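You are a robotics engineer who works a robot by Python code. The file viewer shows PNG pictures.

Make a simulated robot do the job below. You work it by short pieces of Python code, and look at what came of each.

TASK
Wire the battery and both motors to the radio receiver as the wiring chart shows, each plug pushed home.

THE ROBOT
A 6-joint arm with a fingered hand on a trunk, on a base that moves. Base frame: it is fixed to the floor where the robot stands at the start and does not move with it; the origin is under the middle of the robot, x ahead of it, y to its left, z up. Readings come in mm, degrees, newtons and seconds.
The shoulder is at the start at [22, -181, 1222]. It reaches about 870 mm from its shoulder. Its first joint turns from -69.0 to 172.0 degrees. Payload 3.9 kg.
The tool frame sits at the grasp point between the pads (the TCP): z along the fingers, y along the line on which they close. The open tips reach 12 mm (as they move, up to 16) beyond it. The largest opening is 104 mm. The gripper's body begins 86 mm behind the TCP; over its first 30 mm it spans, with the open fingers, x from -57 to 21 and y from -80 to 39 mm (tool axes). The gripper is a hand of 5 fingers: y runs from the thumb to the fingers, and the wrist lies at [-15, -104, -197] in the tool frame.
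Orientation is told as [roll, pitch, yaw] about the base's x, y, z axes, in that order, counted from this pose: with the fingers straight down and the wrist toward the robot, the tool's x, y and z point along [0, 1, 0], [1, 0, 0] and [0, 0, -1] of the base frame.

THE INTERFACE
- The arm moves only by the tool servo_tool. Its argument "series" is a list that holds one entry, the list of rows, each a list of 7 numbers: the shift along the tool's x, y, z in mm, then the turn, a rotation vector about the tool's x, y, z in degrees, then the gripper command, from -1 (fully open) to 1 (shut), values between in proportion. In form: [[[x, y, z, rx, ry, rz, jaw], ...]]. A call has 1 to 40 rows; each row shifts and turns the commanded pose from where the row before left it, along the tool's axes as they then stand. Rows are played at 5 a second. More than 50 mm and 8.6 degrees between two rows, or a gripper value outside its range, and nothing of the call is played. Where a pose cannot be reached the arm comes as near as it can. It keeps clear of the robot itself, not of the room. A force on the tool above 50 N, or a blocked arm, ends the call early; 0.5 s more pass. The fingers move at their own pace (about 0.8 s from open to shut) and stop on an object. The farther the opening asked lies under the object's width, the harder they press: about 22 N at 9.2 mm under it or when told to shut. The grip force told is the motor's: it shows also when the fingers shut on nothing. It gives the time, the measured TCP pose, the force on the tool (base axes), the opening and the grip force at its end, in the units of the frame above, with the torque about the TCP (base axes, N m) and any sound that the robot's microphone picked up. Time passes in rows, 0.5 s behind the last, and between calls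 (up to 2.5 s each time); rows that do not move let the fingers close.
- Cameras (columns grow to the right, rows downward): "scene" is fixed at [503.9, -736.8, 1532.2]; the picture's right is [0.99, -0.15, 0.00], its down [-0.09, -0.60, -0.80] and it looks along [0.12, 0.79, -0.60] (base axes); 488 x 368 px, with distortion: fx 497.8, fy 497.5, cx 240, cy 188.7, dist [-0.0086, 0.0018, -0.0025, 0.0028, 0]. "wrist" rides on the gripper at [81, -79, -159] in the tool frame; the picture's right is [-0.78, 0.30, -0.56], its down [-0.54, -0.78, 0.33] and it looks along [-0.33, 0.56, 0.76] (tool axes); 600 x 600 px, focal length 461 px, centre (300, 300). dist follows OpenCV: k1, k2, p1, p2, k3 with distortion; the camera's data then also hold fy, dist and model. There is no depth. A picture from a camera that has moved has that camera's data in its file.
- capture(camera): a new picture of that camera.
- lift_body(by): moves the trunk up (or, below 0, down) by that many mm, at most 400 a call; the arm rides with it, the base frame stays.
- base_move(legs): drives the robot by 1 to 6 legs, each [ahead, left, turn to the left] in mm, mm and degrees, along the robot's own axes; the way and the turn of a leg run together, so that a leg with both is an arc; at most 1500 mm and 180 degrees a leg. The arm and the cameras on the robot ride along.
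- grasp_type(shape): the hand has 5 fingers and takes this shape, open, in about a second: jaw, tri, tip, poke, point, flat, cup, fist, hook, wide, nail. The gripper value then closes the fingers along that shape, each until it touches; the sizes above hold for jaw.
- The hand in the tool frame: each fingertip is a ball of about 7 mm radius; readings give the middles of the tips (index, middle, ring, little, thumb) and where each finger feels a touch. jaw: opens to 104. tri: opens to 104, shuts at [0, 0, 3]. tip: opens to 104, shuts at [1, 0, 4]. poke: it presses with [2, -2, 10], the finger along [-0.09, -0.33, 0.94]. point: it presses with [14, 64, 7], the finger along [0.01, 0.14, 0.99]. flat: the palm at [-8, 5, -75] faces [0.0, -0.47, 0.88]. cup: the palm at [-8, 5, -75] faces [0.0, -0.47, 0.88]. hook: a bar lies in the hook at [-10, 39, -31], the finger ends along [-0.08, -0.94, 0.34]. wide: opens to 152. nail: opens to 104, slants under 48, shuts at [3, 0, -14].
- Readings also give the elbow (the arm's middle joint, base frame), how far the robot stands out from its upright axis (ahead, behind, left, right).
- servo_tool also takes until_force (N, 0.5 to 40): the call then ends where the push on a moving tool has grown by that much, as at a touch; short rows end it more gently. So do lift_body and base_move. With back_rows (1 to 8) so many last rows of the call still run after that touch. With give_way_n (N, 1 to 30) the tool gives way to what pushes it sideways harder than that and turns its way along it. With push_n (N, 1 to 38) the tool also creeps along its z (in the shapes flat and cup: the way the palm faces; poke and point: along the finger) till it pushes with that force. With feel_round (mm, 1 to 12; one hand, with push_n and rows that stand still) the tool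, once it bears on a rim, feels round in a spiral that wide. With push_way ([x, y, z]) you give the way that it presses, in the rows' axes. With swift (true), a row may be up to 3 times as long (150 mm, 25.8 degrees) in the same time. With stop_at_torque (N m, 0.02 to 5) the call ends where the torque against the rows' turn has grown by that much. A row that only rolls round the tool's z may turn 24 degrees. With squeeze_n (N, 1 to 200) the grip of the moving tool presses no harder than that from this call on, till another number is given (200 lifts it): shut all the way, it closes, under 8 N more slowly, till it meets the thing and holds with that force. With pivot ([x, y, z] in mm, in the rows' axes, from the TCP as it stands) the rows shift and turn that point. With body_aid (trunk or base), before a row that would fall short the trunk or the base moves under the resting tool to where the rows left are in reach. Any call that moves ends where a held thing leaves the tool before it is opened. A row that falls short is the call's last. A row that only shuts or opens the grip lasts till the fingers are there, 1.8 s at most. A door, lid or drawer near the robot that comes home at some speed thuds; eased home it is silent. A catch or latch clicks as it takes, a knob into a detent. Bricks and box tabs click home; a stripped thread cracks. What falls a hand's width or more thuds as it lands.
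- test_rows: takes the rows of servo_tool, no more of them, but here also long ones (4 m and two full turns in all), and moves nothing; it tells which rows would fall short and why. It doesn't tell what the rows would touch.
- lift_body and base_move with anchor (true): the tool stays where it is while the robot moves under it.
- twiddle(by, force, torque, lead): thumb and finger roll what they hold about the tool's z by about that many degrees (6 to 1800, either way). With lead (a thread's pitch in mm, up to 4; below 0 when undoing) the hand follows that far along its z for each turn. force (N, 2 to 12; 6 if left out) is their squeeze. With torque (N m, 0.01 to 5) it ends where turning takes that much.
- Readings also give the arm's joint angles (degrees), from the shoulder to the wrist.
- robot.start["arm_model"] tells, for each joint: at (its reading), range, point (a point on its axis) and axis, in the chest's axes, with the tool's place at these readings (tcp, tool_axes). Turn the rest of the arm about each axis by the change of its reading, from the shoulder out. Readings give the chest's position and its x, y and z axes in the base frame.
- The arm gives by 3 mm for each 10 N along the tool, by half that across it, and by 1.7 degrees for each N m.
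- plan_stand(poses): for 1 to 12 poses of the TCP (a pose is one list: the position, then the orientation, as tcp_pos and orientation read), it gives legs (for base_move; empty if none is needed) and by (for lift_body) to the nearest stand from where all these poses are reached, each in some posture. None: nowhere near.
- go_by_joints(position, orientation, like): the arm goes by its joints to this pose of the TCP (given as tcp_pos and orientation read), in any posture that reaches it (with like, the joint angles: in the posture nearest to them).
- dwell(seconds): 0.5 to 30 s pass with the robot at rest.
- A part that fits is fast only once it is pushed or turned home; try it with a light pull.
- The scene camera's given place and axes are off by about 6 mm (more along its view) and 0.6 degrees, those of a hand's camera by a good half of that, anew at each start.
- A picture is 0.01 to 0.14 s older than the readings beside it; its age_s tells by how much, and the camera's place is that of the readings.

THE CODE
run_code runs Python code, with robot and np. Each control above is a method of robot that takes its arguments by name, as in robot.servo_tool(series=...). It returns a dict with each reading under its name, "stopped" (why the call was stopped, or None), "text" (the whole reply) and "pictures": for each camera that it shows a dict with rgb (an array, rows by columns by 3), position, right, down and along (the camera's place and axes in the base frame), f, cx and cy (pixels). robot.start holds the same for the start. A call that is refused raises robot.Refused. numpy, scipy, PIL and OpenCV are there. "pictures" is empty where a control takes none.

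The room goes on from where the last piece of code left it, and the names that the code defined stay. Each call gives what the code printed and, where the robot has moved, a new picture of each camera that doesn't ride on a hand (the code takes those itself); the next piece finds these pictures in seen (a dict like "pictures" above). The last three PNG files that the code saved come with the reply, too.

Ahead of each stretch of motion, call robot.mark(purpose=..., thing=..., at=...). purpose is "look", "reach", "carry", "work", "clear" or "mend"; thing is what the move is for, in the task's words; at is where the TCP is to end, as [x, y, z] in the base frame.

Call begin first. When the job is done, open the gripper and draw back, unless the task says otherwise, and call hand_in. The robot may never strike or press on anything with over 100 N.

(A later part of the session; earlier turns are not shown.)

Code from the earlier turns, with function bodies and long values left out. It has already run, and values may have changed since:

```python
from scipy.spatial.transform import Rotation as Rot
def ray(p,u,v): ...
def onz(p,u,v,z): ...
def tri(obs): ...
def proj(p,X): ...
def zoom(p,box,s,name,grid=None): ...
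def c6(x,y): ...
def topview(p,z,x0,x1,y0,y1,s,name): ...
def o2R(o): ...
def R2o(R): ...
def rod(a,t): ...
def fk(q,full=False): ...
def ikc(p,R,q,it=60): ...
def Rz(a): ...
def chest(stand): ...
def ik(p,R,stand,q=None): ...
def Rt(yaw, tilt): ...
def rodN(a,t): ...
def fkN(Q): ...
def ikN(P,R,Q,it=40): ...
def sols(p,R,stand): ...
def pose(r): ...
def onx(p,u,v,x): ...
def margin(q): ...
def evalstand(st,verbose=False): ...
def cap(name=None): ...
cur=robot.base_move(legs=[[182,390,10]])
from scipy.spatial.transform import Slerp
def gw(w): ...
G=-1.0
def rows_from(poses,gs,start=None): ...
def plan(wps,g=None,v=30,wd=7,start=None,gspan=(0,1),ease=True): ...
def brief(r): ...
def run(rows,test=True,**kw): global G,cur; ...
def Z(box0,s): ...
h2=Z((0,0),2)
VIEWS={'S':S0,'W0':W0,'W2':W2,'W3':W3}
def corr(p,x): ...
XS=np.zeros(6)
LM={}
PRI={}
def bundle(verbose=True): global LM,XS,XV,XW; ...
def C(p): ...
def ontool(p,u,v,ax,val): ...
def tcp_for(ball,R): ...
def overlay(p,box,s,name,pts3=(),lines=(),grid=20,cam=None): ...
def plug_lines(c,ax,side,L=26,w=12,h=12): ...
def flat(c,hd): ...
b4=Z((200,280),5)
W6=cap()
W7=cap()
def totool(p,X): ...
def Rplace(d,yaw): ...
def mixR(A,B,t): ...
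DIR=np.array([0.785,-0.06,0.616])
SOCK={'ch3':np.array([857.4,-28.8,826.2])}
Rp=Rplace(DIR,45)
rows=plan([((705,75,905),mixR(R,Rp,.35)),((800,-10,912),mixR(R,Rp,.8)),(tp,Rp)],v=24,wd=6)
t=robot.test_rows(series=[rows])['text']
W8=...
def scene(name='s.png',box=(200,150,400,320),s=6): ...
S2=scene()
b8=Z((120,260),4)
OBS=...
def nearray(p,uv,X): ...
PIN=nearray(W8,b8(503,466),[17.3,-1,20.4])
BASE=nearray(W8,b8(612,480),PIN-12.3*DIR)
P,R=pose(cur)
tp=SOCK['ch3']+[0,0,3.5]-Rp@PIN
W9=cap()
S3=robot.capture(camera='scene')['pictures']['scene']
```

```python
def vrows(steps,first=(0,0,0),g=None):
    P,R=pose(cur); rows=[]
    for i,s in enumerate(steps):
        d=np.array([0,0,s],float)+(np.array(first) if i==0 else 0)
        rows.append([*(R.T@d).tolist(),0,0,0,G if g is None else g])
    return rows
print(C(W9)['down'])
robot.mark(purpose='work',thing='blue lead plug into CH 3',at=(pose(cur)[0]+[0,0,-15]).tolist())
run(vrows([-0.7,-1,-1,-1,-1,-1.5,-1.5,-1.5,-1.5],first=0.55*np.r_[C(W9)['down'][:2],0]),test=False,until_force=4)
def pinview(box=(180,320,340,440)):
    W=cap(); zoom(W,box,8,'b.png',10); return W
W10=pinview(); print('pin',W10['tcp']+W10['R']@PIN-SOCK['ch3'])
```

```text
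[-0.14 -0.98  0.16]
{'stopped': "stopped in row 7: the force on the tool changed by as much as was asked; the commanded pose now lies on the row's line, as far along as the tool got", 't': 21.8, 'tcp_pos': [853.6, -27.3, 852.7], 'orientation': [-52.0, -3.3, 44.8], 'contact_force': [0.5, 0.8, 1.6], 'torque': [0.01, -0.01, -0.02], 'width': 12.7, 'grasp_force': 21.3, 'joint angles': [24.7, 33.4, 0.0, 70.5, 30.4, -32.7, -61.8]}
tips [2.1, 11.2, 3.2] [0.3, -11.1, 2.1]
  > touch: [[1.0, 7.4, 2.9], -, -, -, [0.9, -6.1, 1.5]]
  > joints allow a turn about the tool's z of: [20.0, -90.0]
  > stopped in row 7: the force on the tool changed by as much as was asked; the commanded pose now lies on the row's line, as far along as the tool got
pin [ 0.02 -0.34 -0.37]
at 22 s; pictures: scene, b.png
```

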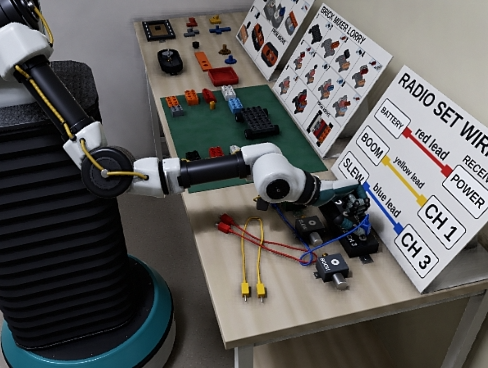

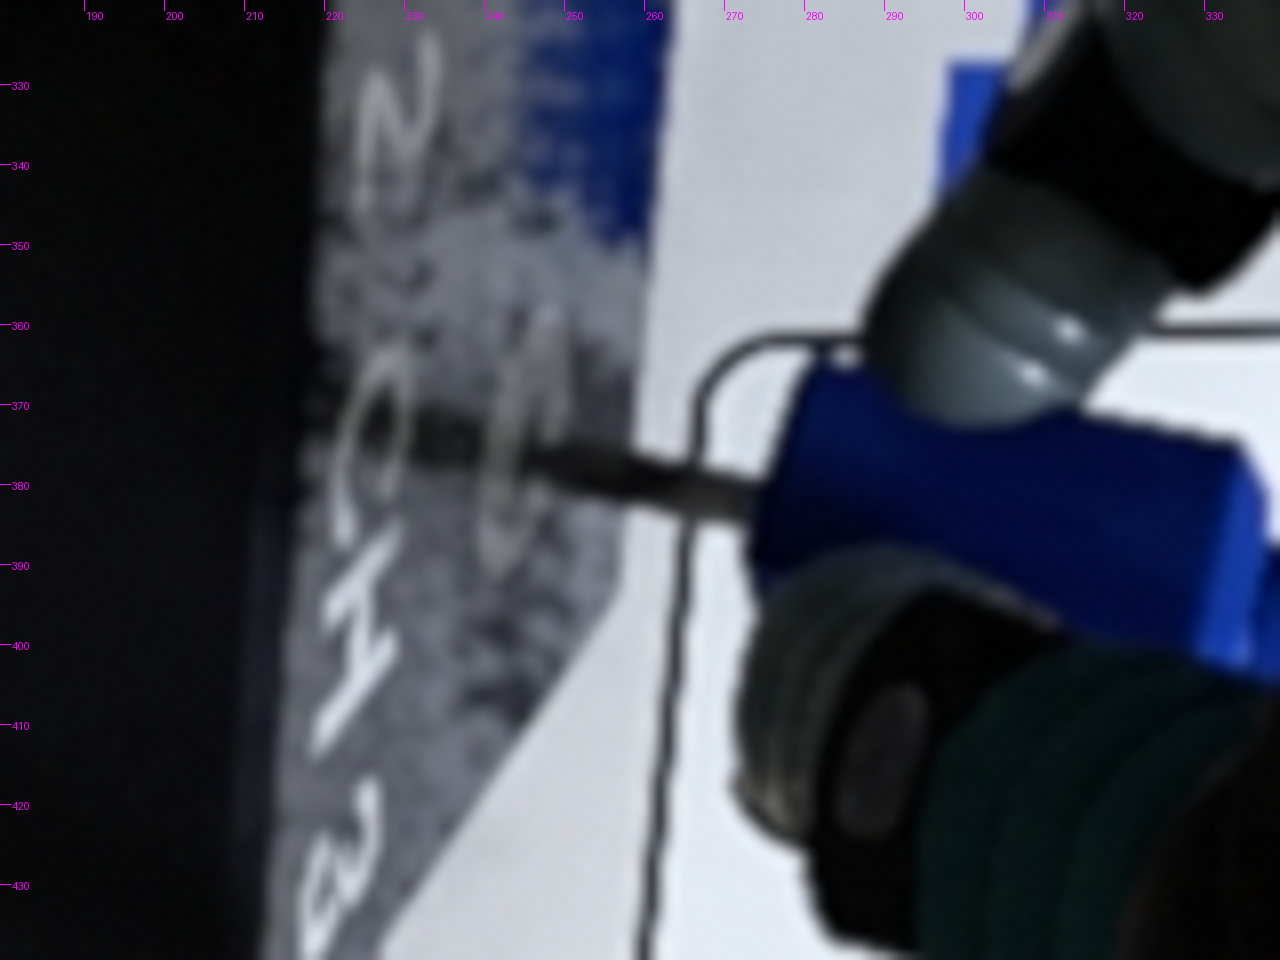

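```python
def avgcap(n=6):
    ps=[cap() for i in range(n)]; p=dict(ps[-1]); p['rgb']=np.mean([q['rgb'] for q in ps],0).round().astype('u1'); return p
def gam(p,g=0.6):
    q=dict(p); q['rgb']=(255*(p['rgb']/255.)**g).astype('u1'); return q
Wa=avgcap(); zoom(gam(Wa),(215,345,285,405),16,'b.png',5)
zoom(gam(W9),(215,345,285,405),16,'a.png',5)
def avgscene(n=6):
    ps=[robot.capture(camera='scene')['pictures']['scene'] for i in range(n)]; p=dict(ps[-1]); p['rgb']=np.mean([q['rgb'] for q in ps],0).round().astype('u1'); return p
zoom(gam(avgscene()),(345,215,380,250),28,'s.png',5)
```

```text
at 22 s; pictures: b.png, a.png, s.png
```

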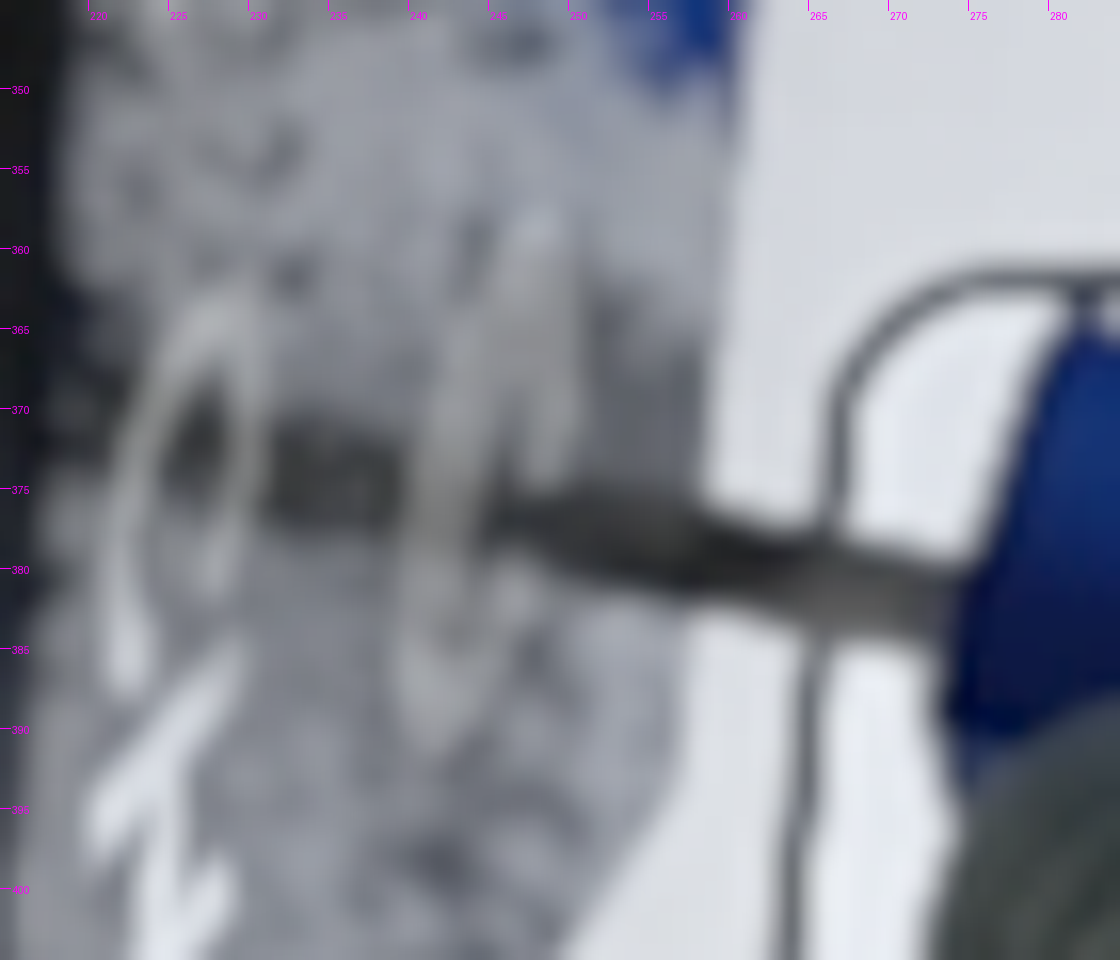

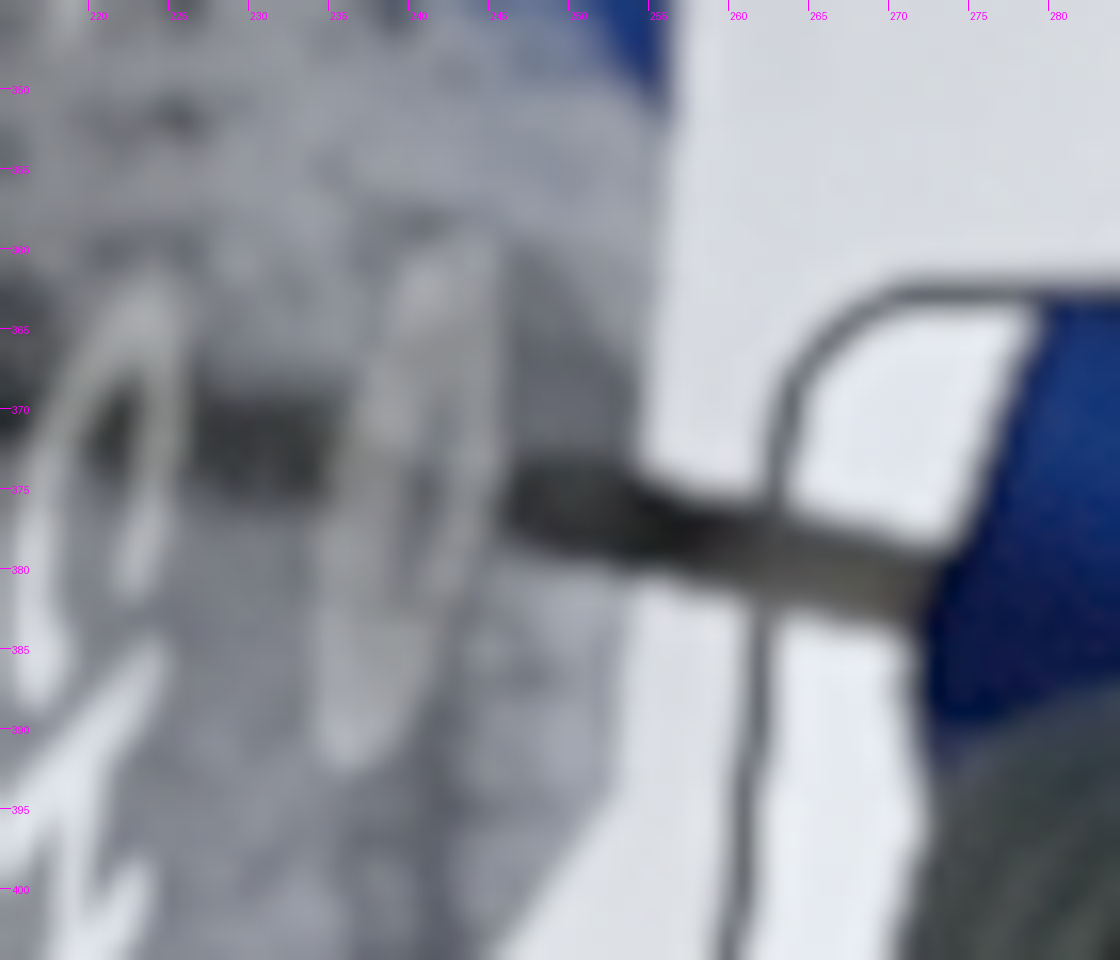

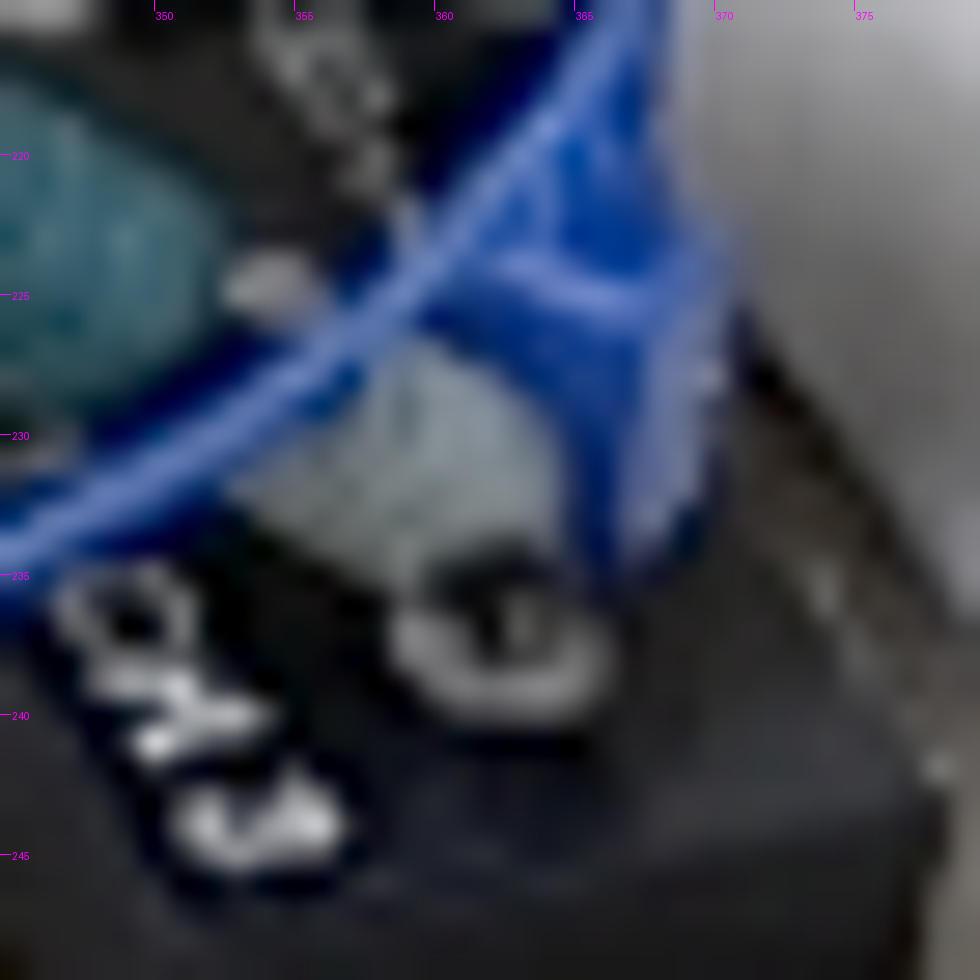

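```python
print(onz(C(Wa),246.5,377.3,826.6)-onz(C(Wa),245,374.6,826.6))
rows=vrows([0.8,-0.6,-1,-1,-1.5,-1.5,-1.5],first=(-0.7,1.3,0))
run(rows,test=False,until_force=5)
W11=cap(); zoom(gam(W11),(215,345,315,415),12,'b.png',5); print('pin',W11['tcp']+W11['R']@PIN-SOCK['ch3'])
```

```text
[ 2.84 -2.13  0.  ]
{'stopped': "stopped in row 7: the force on the tool changed by as much as was asked; the commanded pose now lies on the row's line, as far along as the tool got", 't': 23.7, 'tcp_pos': [852.7, -27.5, 851.1], 'orientation': [-51.6, -3.2, 44.8], 'contact_force': [-1.0, 0.3, 0.1], 'torque': [0.01, 0.04, 0.0], 'width': 12.7, 'grasp_force': 21.6, 'joint angles': [24.4, 33.3, 0.0, 70.6, 30.2, -32.7, -61.5]}
tips [0.5, 10.3, 2.6] [1.6, -12.0, 2.8]
  > touch: [[1.0, 5.8, 2.0], -, -, -, [1.6, -7.4, 1.7]]
  > joints allow a turn about the tool's z of: [20.0, -90.0]
  > stopped in row 7: the force on the tool changed by as much as was asked; the commanded pose now lies on the row's line, as far along as the tool got
pin [-1.04 -0.44 -2.01]
at 24 s; pictures: scene, b.png
```

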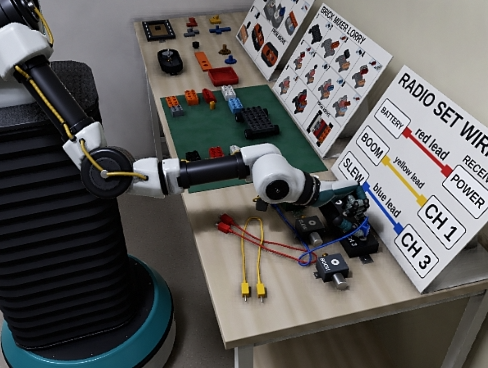

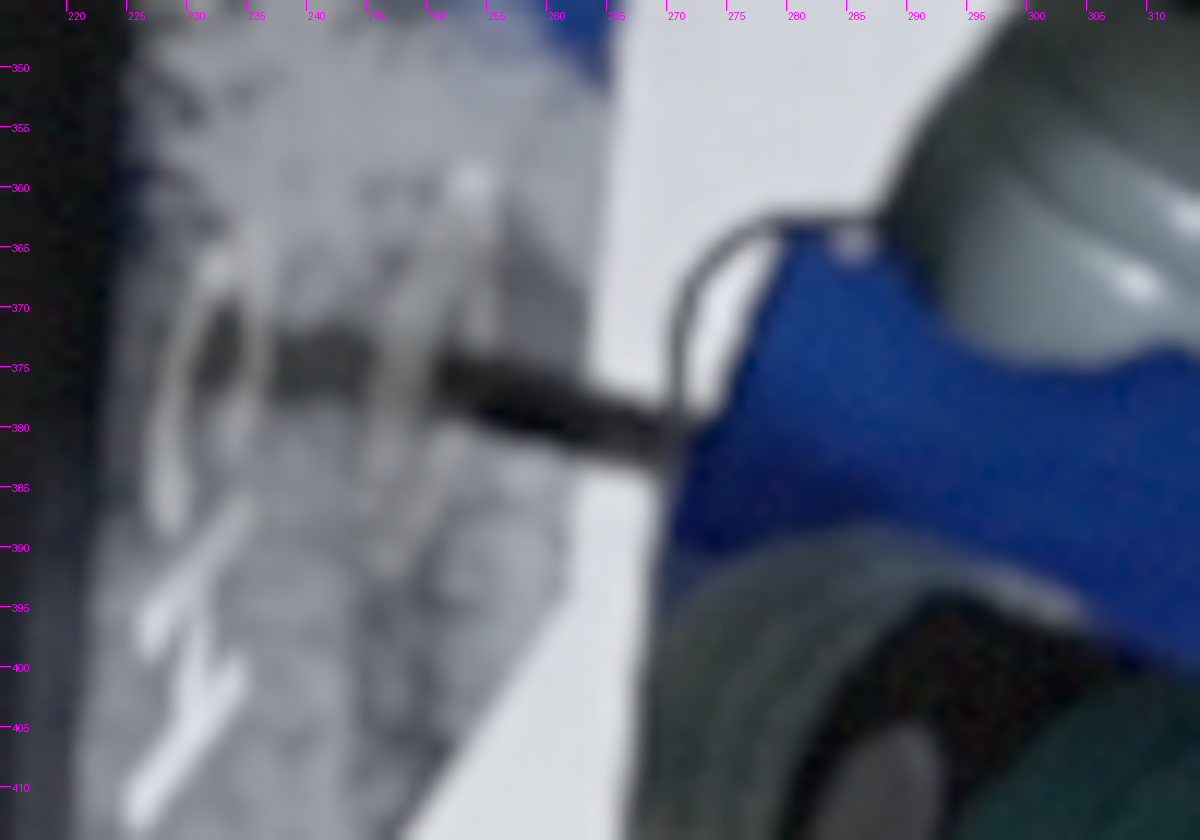

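```python
run(vrows([-1.5]*8),test=False,until_force=14)
W12=cap(); zoom(gam(W12),(215,335,355,425),8,'b.png',10); print('pin',W12['tcp']+W12['R']@PIN-SOCK['ch3'])
```

```text
{'stopped': None, 't': 25.9, 'tcp_pos': [853.2, -24.7, 844.6], 'orientation': [-52.2, -3.3, 44.8], 'contact_force': [-0.9, 0.2, 5.9], 'torque': [0.03, -0.02, -0.04], 'width': 12.7, 'grasp_force': 21.8, 'joint angles': [24.5, 32.6, 0.0, 69.3, 30.2, -31.1, -62.5]}
tips [0.5, 10.3, 2.6] [-0.9, -10.7, 1.8]
  > touch: [[1.6, 6.4, 2.2], -, -, -, [0.5, -7.8, 2.1]]
  > joints allow a turn about the tool's z of: [20.0, -80.0]
pin [-0.32  2.19 -8.45]
at 26 s; pictures: scene, b.png
```

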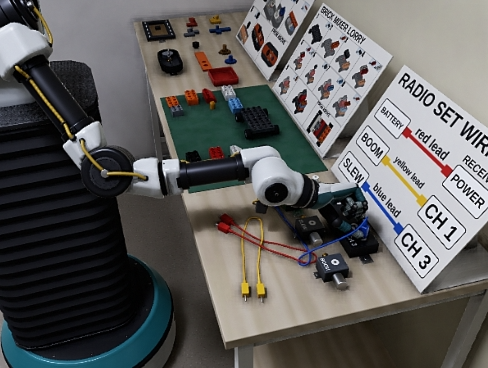

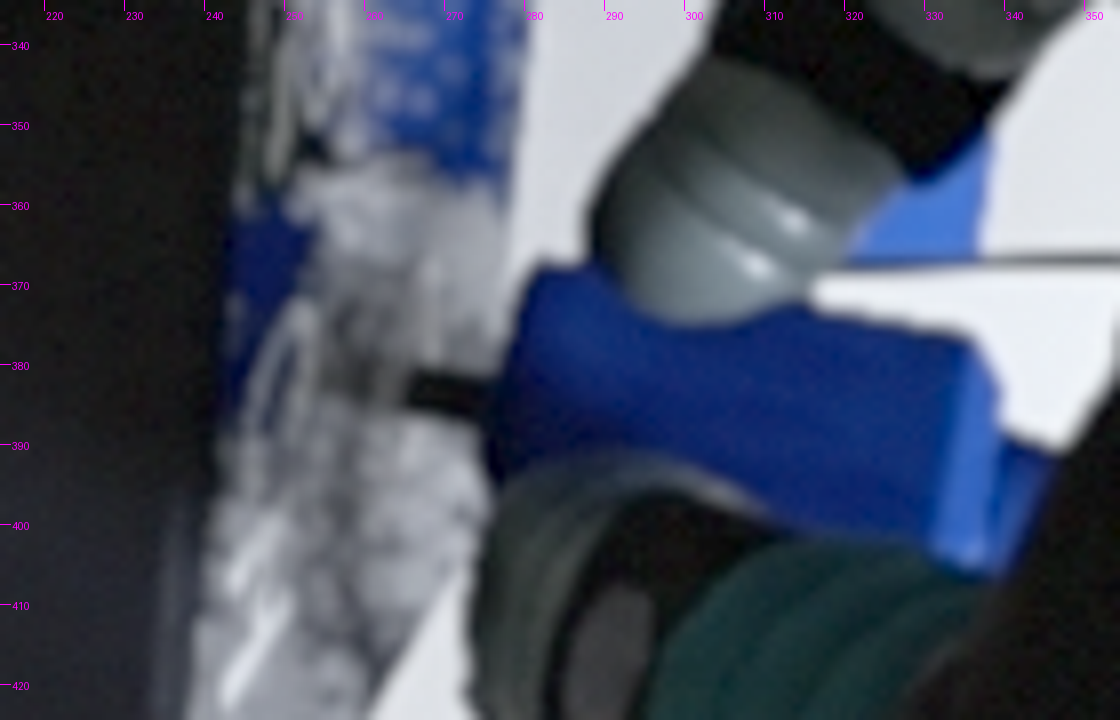

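```python
run(vrows([-1.5]*7,first=(0,-1.0,0)),test=False,until_force=13)
W13=cap(); zoom(gam(W13),(215,335,355,425),8,'b.png',10); print('pin',W13['tcp']+W13['R']@PIN-SOCK['ch3'])
```

```text
{'stopped': None, 't': 27.6, 'tcp_pos': [853.9, -26.7, 838.2], 'orientation': [-52.6, -3.7, 44.9], 'contact_force': [-3.4, 1.1, 11.9], 'torque': [0.01, 0.01, -0.01], 'width': 13.1, 'grasp_force': 22.2, 'joint angles': [24.8, 32.2, 0.0, 67.6, 31.2, -29.6, -64.0]}
tips [1.6, 10.0, 2.5] [-0.1, -10.9, 1.9]
  > touch: [[1.5, 6.2, 2.0], -, -, -, [0.2, -6.8, 2.2]]
  > joints allow a turn about the tool's z of: [10.0, -80.0]
  > heard: snap
pin [  0.65   0.2  -14.81]
at 28 s; pictures: scene, b.png
```

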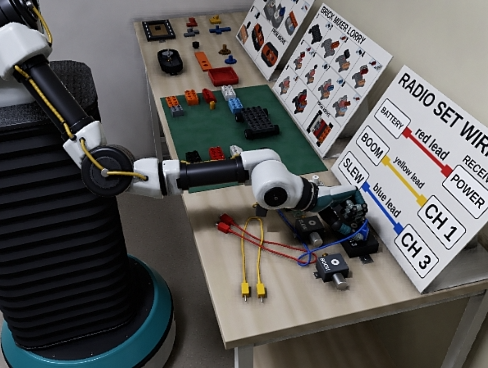

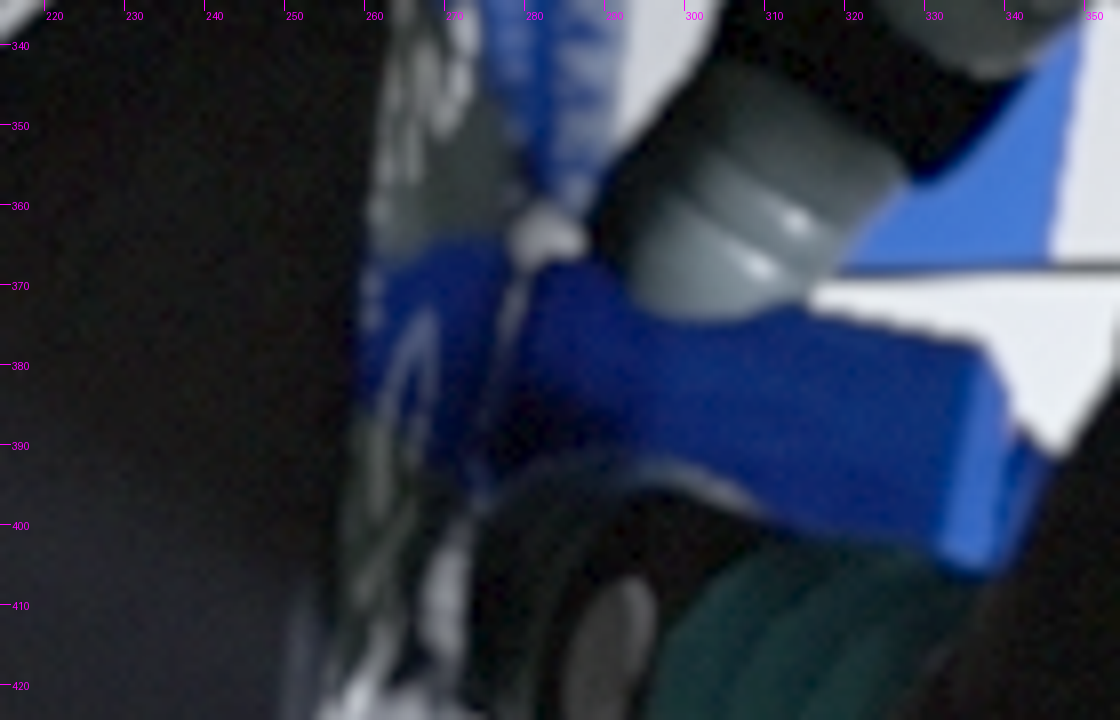

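```python
run(vrows([1.2,1.2,1.0,0.8,0.8,0.6,0.6,0,0],first=(-0.5,0,0)),test=False,until_force=15)
W14=cap(); zoom(gam(W14),(215,335,355,425),8,'b.png',10); print('pin',W14['tcp']+W14['R']@PIN-SOCK['ch3'])
```

```text
{'stopped': None, 't': 29.7, 'tcp_pos': [852.1, -26.6, 838.7], 'orientation': [-52.2, -3.3, 44.8], 'contact_force': [-0.3, 1.7, 6.2], 'torque': [-0.05, 0.04, 0.05], 'width': 12.2, 'grasp_force': 21.8, 'joint angles': [24.5, 32.4, 0.0, 68.5, 30.8, -30.3, -63.4]}
tips [1.3, 9.2, 3.2] [1.2, -10.8, 1.8]
  > mean force: [-0.54, 1.53, 5.9]
  > touch: [[1.0, 6.8, 2.6], -, -, -, [1.0, -6.2, 2.7]]
  > joints allow a turn about the tool's z of: [10.0, -80.0]
pin [ -1.42   0.29 -14.35]
at 30 s; pictures: scene, b.png
```

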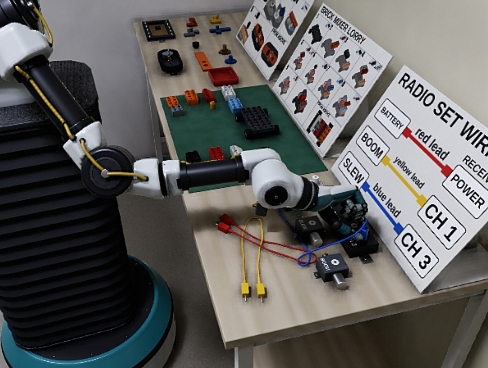

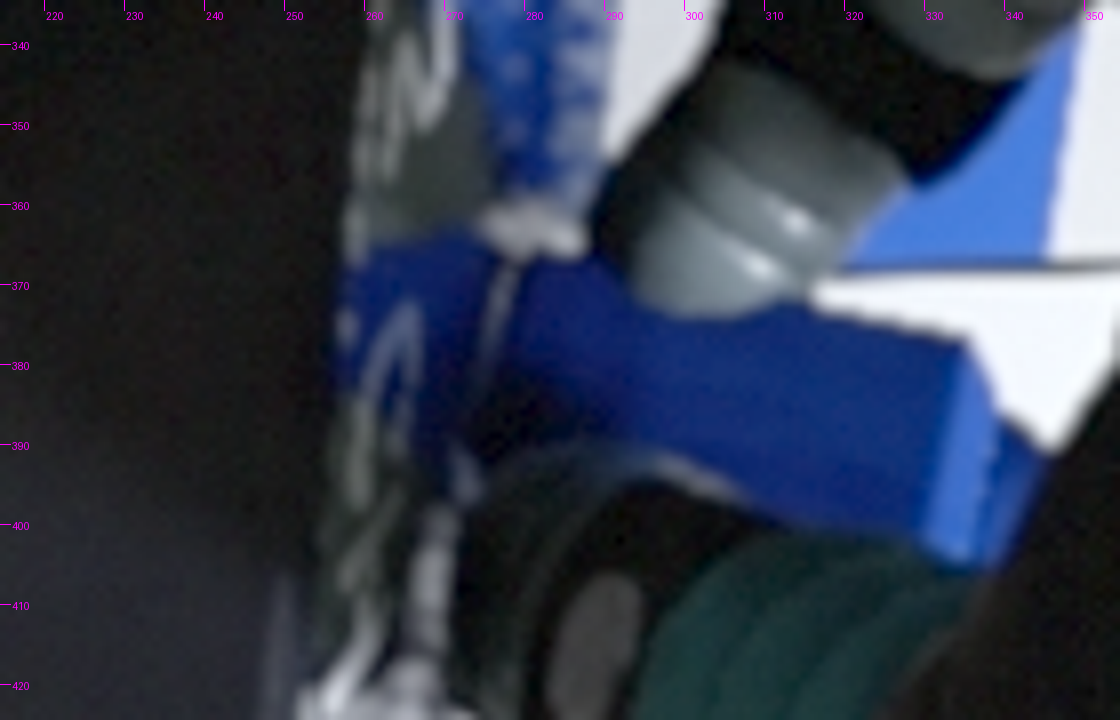

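```python
run(vrows([2,2,1.5,1.2,1,1,0.8,0,0],first=(0,0.5,0)),test=False,until_force=9.5)
W14=cap(); zoom(gam(W14),(215,335,355,425),8,'b.png',10); print('pin',W14['tcp']+W14['R']@PIN-SOCK['ch3'])
```

```text
{'stopped': None, 't': 31.7, 'tcp_pos': [852.5, -28.3, 841.8], 'orientation': [-51.8, -3.1, 44.8], 'contact_force': [0.1, -0.8, -8.4], 'torque': [-0.04, 0.09, 0.01], 'width': 12.3, 'grasp_force': 22.1, 'joint angles': [24.3, 32.8, 0.0, 69.8, 30.2, -31.7, -62.1]}
tips [1.3, 9.2, 3.2] [3.4, -10.8, 1.7]
  > mean force: [0.31, -0.32, -6.94]
  > touch: [[1.2, 6.7, 2.6], -, -, -, [2.5, -6.3, 2.0]]
  > joints allow a turn about the tool's z of: [20.0, -90.0]
pin [ -1.21  -1.34 -11.29]
at 32 s; pictures: scene, b.png
```

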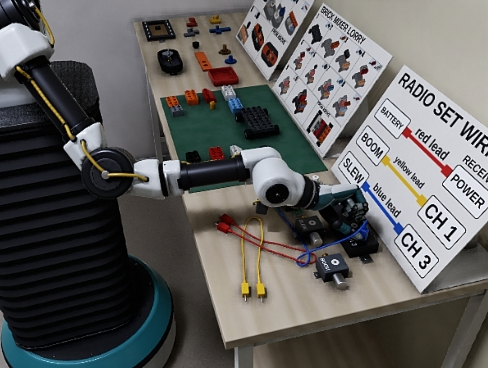

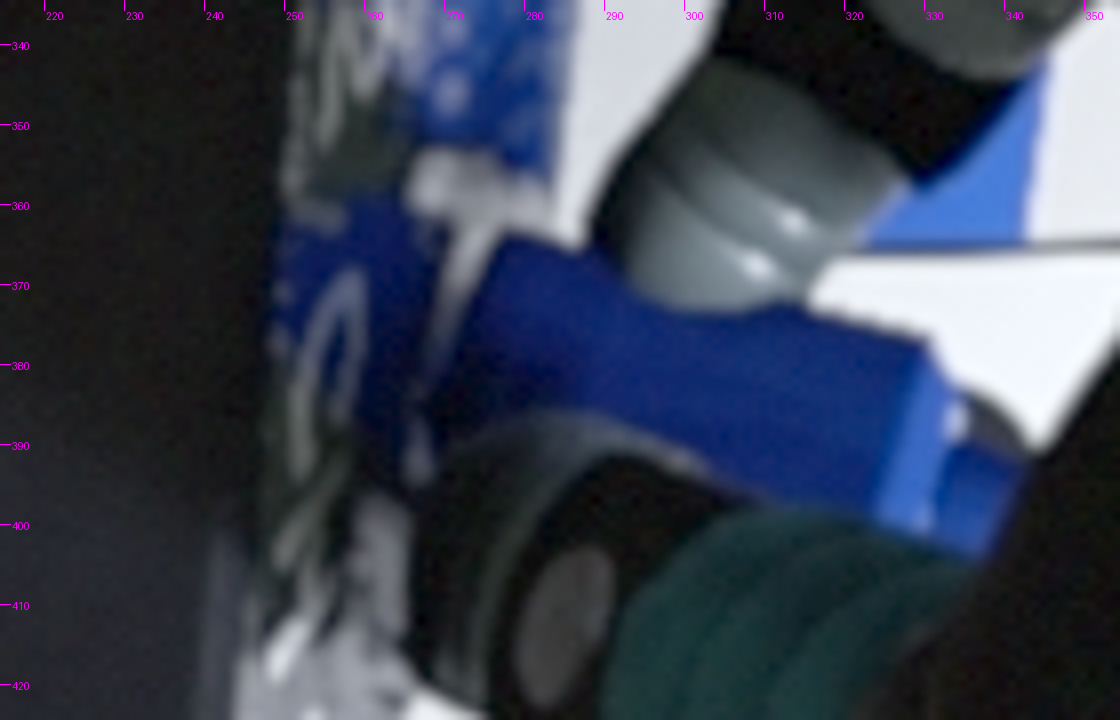

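```python
robot.mark(purpose='clear',thing='blue lead plug in CH 3',at=[800,30,900])
rows=vrows([-3,-3,-1],first=(0,0.5,0))+vrows([0],g=gw(14))+vrows([0],g=gw(26))
run(rows,test=False)
W15=cap(); zoom(gam(W15),(215,335,355,425),8,'b.png',10); S4=scene()
```

```text
{'stopped': None, 't': 33.6, 'tcp_pos': [854.6, -26.1, 838.4], 'orientation': [-51.8, -3.1, 44.7], 'contact_force': [-0.3, 0.1, 2.6], 'torque': [-0.11, 0.05, -0.01], 'width': 29.3, 'grasp_force': 0.1, 'joint angles': [24.6, 32.4, 0.0, 68.5, 30.6, -30.8, -63.2]}
tips [0.1, 20.5, 4.3] [-2.4, -23.8, 3.3]
  > mean force: [-0.08, 0.44, 2.26]
  > touch: [-, -, -, -, [2.5, -28.5, 12.0]]
  > joints allow a turn about the tool's z of: [20.0, -80.0]
at 34 s; pictures: scene, b.png, s.png
```

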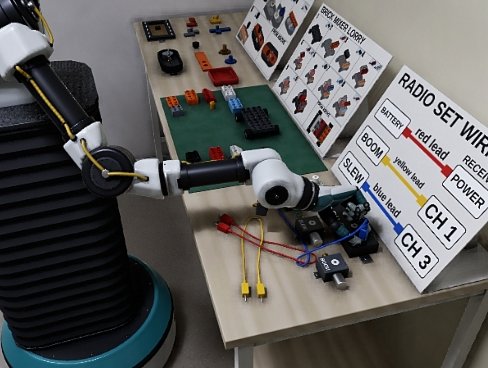

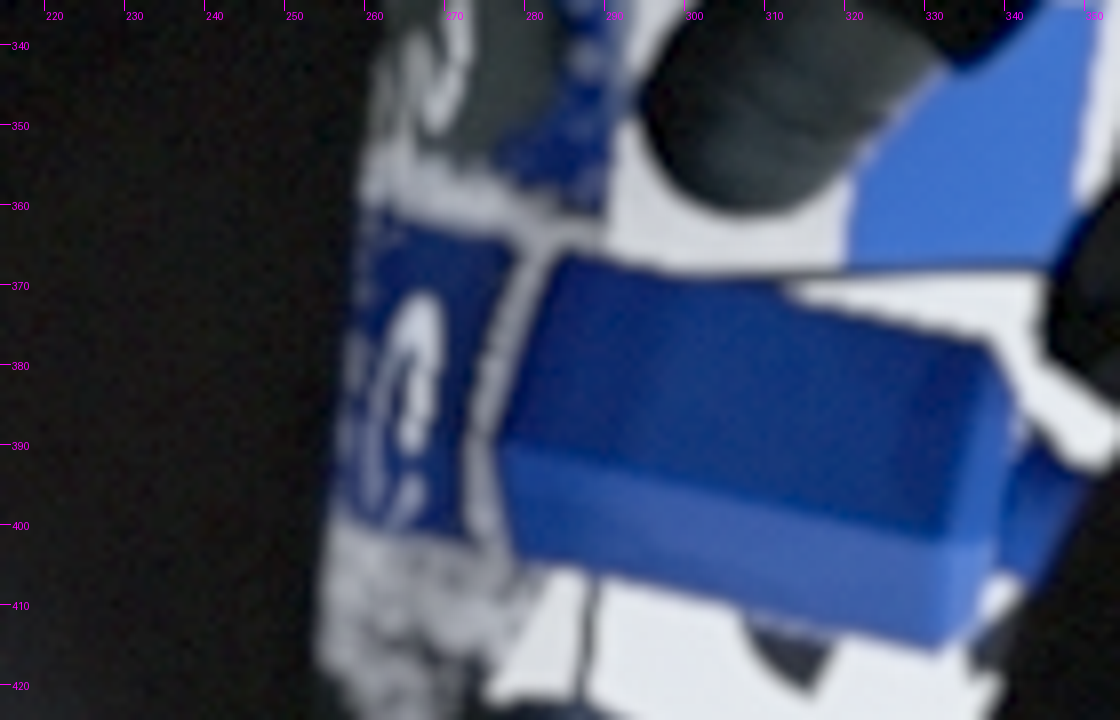

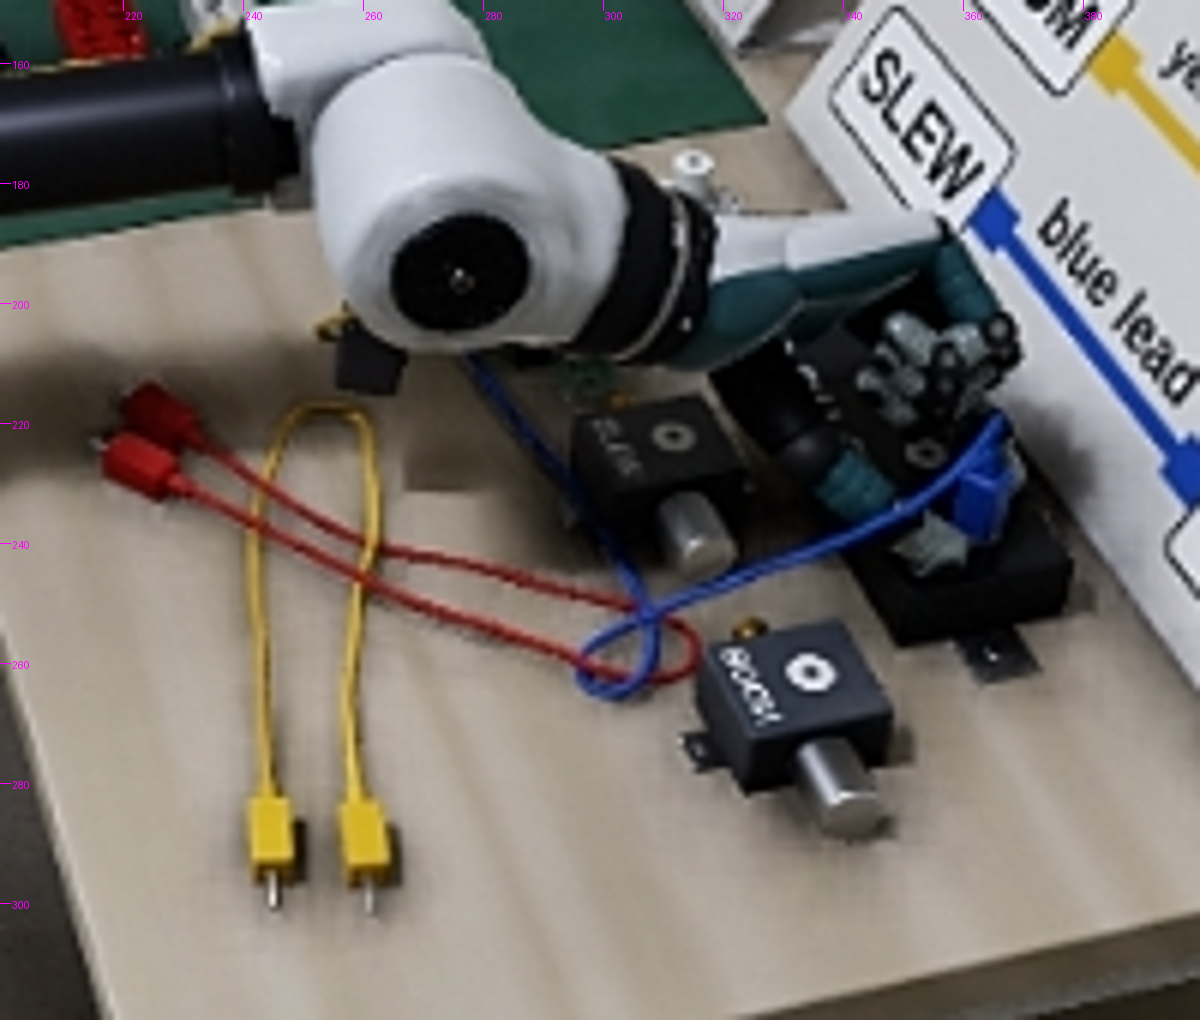

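```python
sz=Z((200,150),6)
SC=lambda p:corr(p,XS)
print(onz(SC(S2),*sz(425,298),807),onz(SC(S2),*sz(452,335),807),onz(SC(S2),*sz(480,375),803))
P,R=pose(cur); Rg=Rt(12,38)
back=-R[:,2]
rows=plan([(P+[0,0,5]+back*8,R),(P+back*45+[0,0,18],R),((750,90,925),mixR(R,Rg,.55)),((690,152,880),Rg)],g=gw(22),v=26,wd=7,gspan=(0.4,0.9))
t=robot.test_rows(series=[rows])['text']; print(len(rows),t)
if t.startswith('every row'):
    robot.mark(purpose='reach',thing='second blue lead plug',at=[690,152,880])
    run(rows,test=False); W16=cap('a.png'); S5=scene()
```

```text
[702.86 148.37 807.  ] [708.52 124.53 807.  ] [715.18 104.29 803.  ]
18 every row is in reach
fingertips at the last pose, as now bent (base frame): [[706.0, 158.0, 876.0], [691.0, 115.0, 912.0], [692.0, 97.0, 908.0], [693.0, 83.0, 906.0], [663.0, 147.0, 875.0]]
{'stopped': None, 't': 38.2, 'tcp_pos': [687.7, 152.4, 878.7], 'orientation': [37.9, -0.4, 12.3], 'contact_force': [-0.8, -0.8, 0.3], 'torque': [-0.01, 0.01, -0.01], 'width': 22.8, 'grasp_force': 0.2, 'joint angles': [6.8, 52.5, 0.0, 99.0, 83.7, -57.6, 12.0]}
tips [0.0, 18.4, 4.2] [0.8, -18.8, 2.8]
  > joints allow a turn about the tool's z of: [80.0, -80.0]
at 38 s; pictures: scene, a.png, s.png
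```

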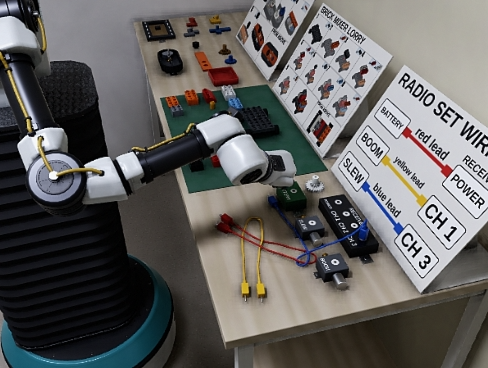

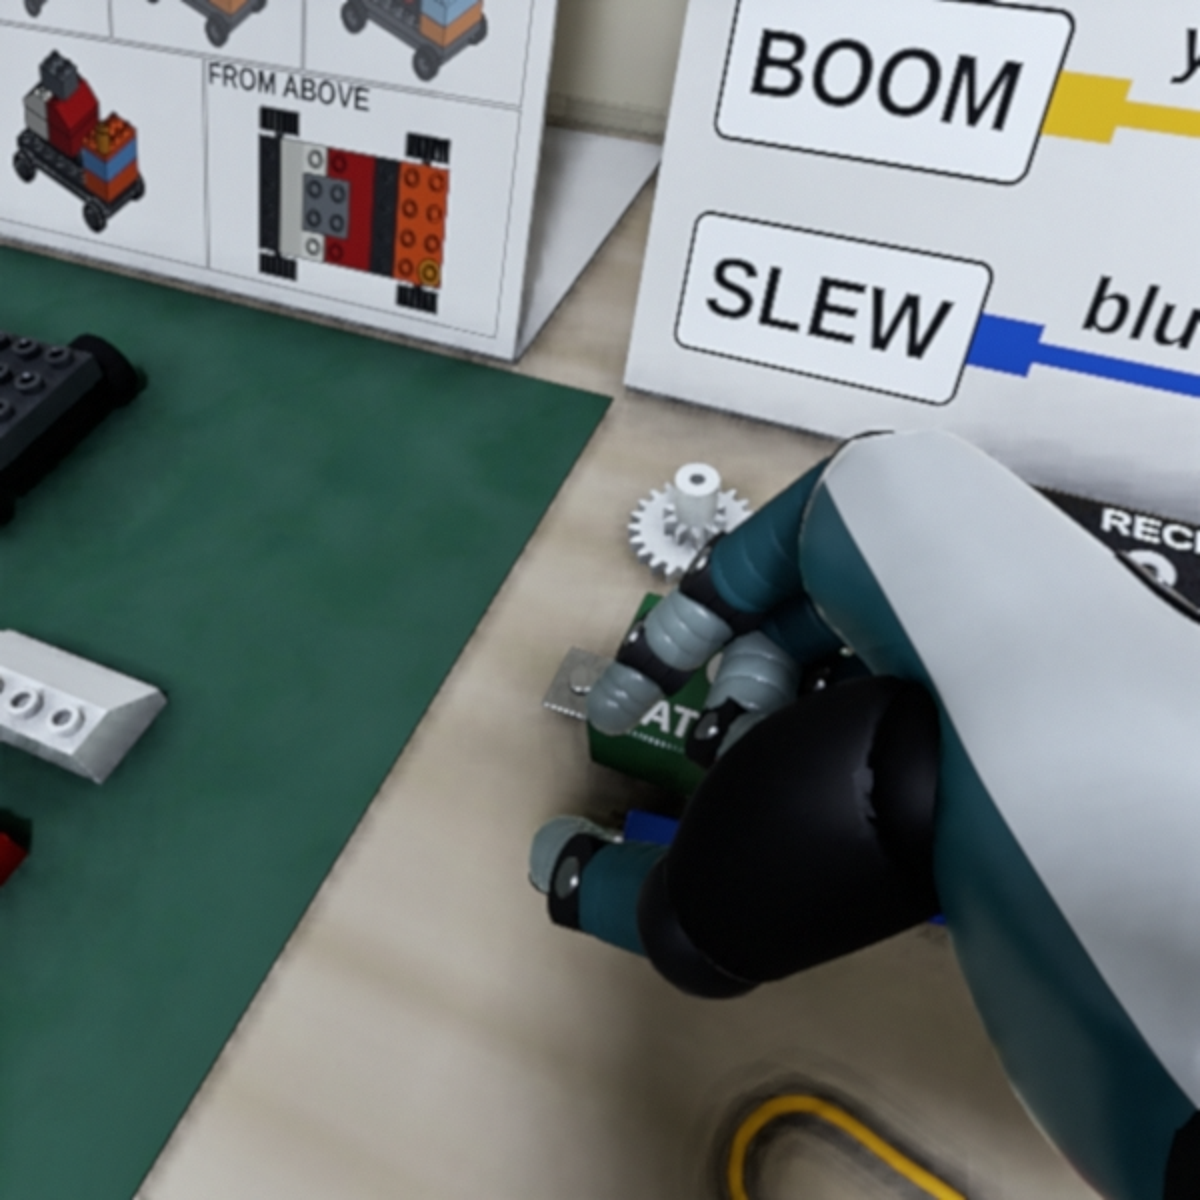

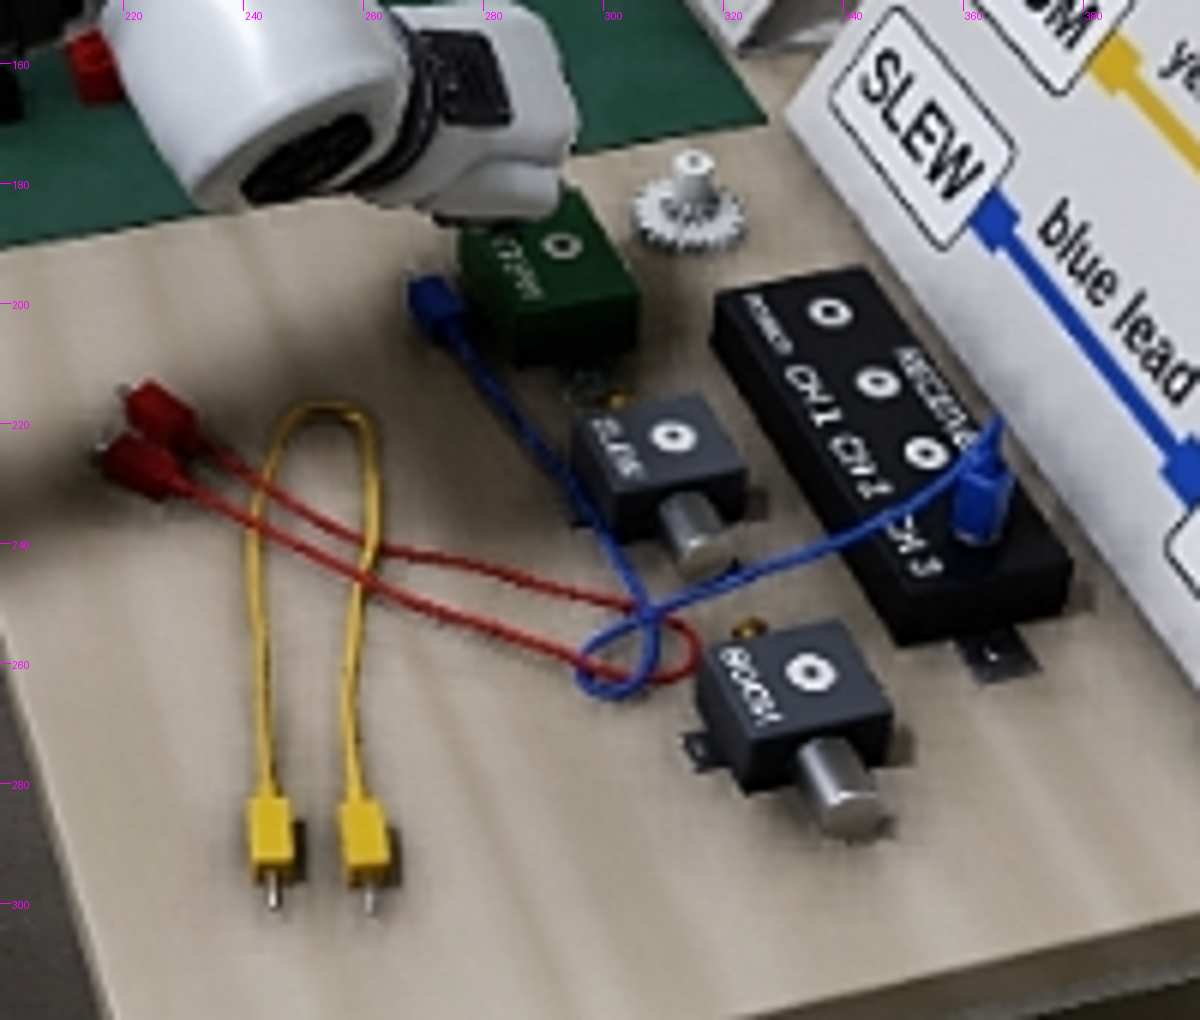

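```python
def flat(c,hd,w=13): 
    a=np.radians(hd); return plug_lines(c,(np.cos(a),np.sin(a),0),(np.sin(a),-np.cos(a),0),w=w,h=w)
print('corner',onz(C(W16),*h2(629,811),813.5),onz(C(W16),*h2(680,820),813.5),'batt',onz(C(W16),*h2(592,760),800.5),onz(C(W16),*h2(690,793),800.5))
Sa=avgscene()
b2c=(705.5,144,807)
overlay(gam(Sa),(255,175,315,235),16,'s.png',[],flat(b2c,103),grid=10,cam=SC(Sa))
overlay(gam(W16),(260,340,380,460),8,'b.png',[],flat(b2c,103),grid=10)
```

```text
corner [707.15 156.68 813.5 ] [711.47 143.04 813.5 ] batt [721.38 177.3  800.5 ] [725.67 146.34 800.5 ]
at 38 s; pictures: s.png, b.png
```

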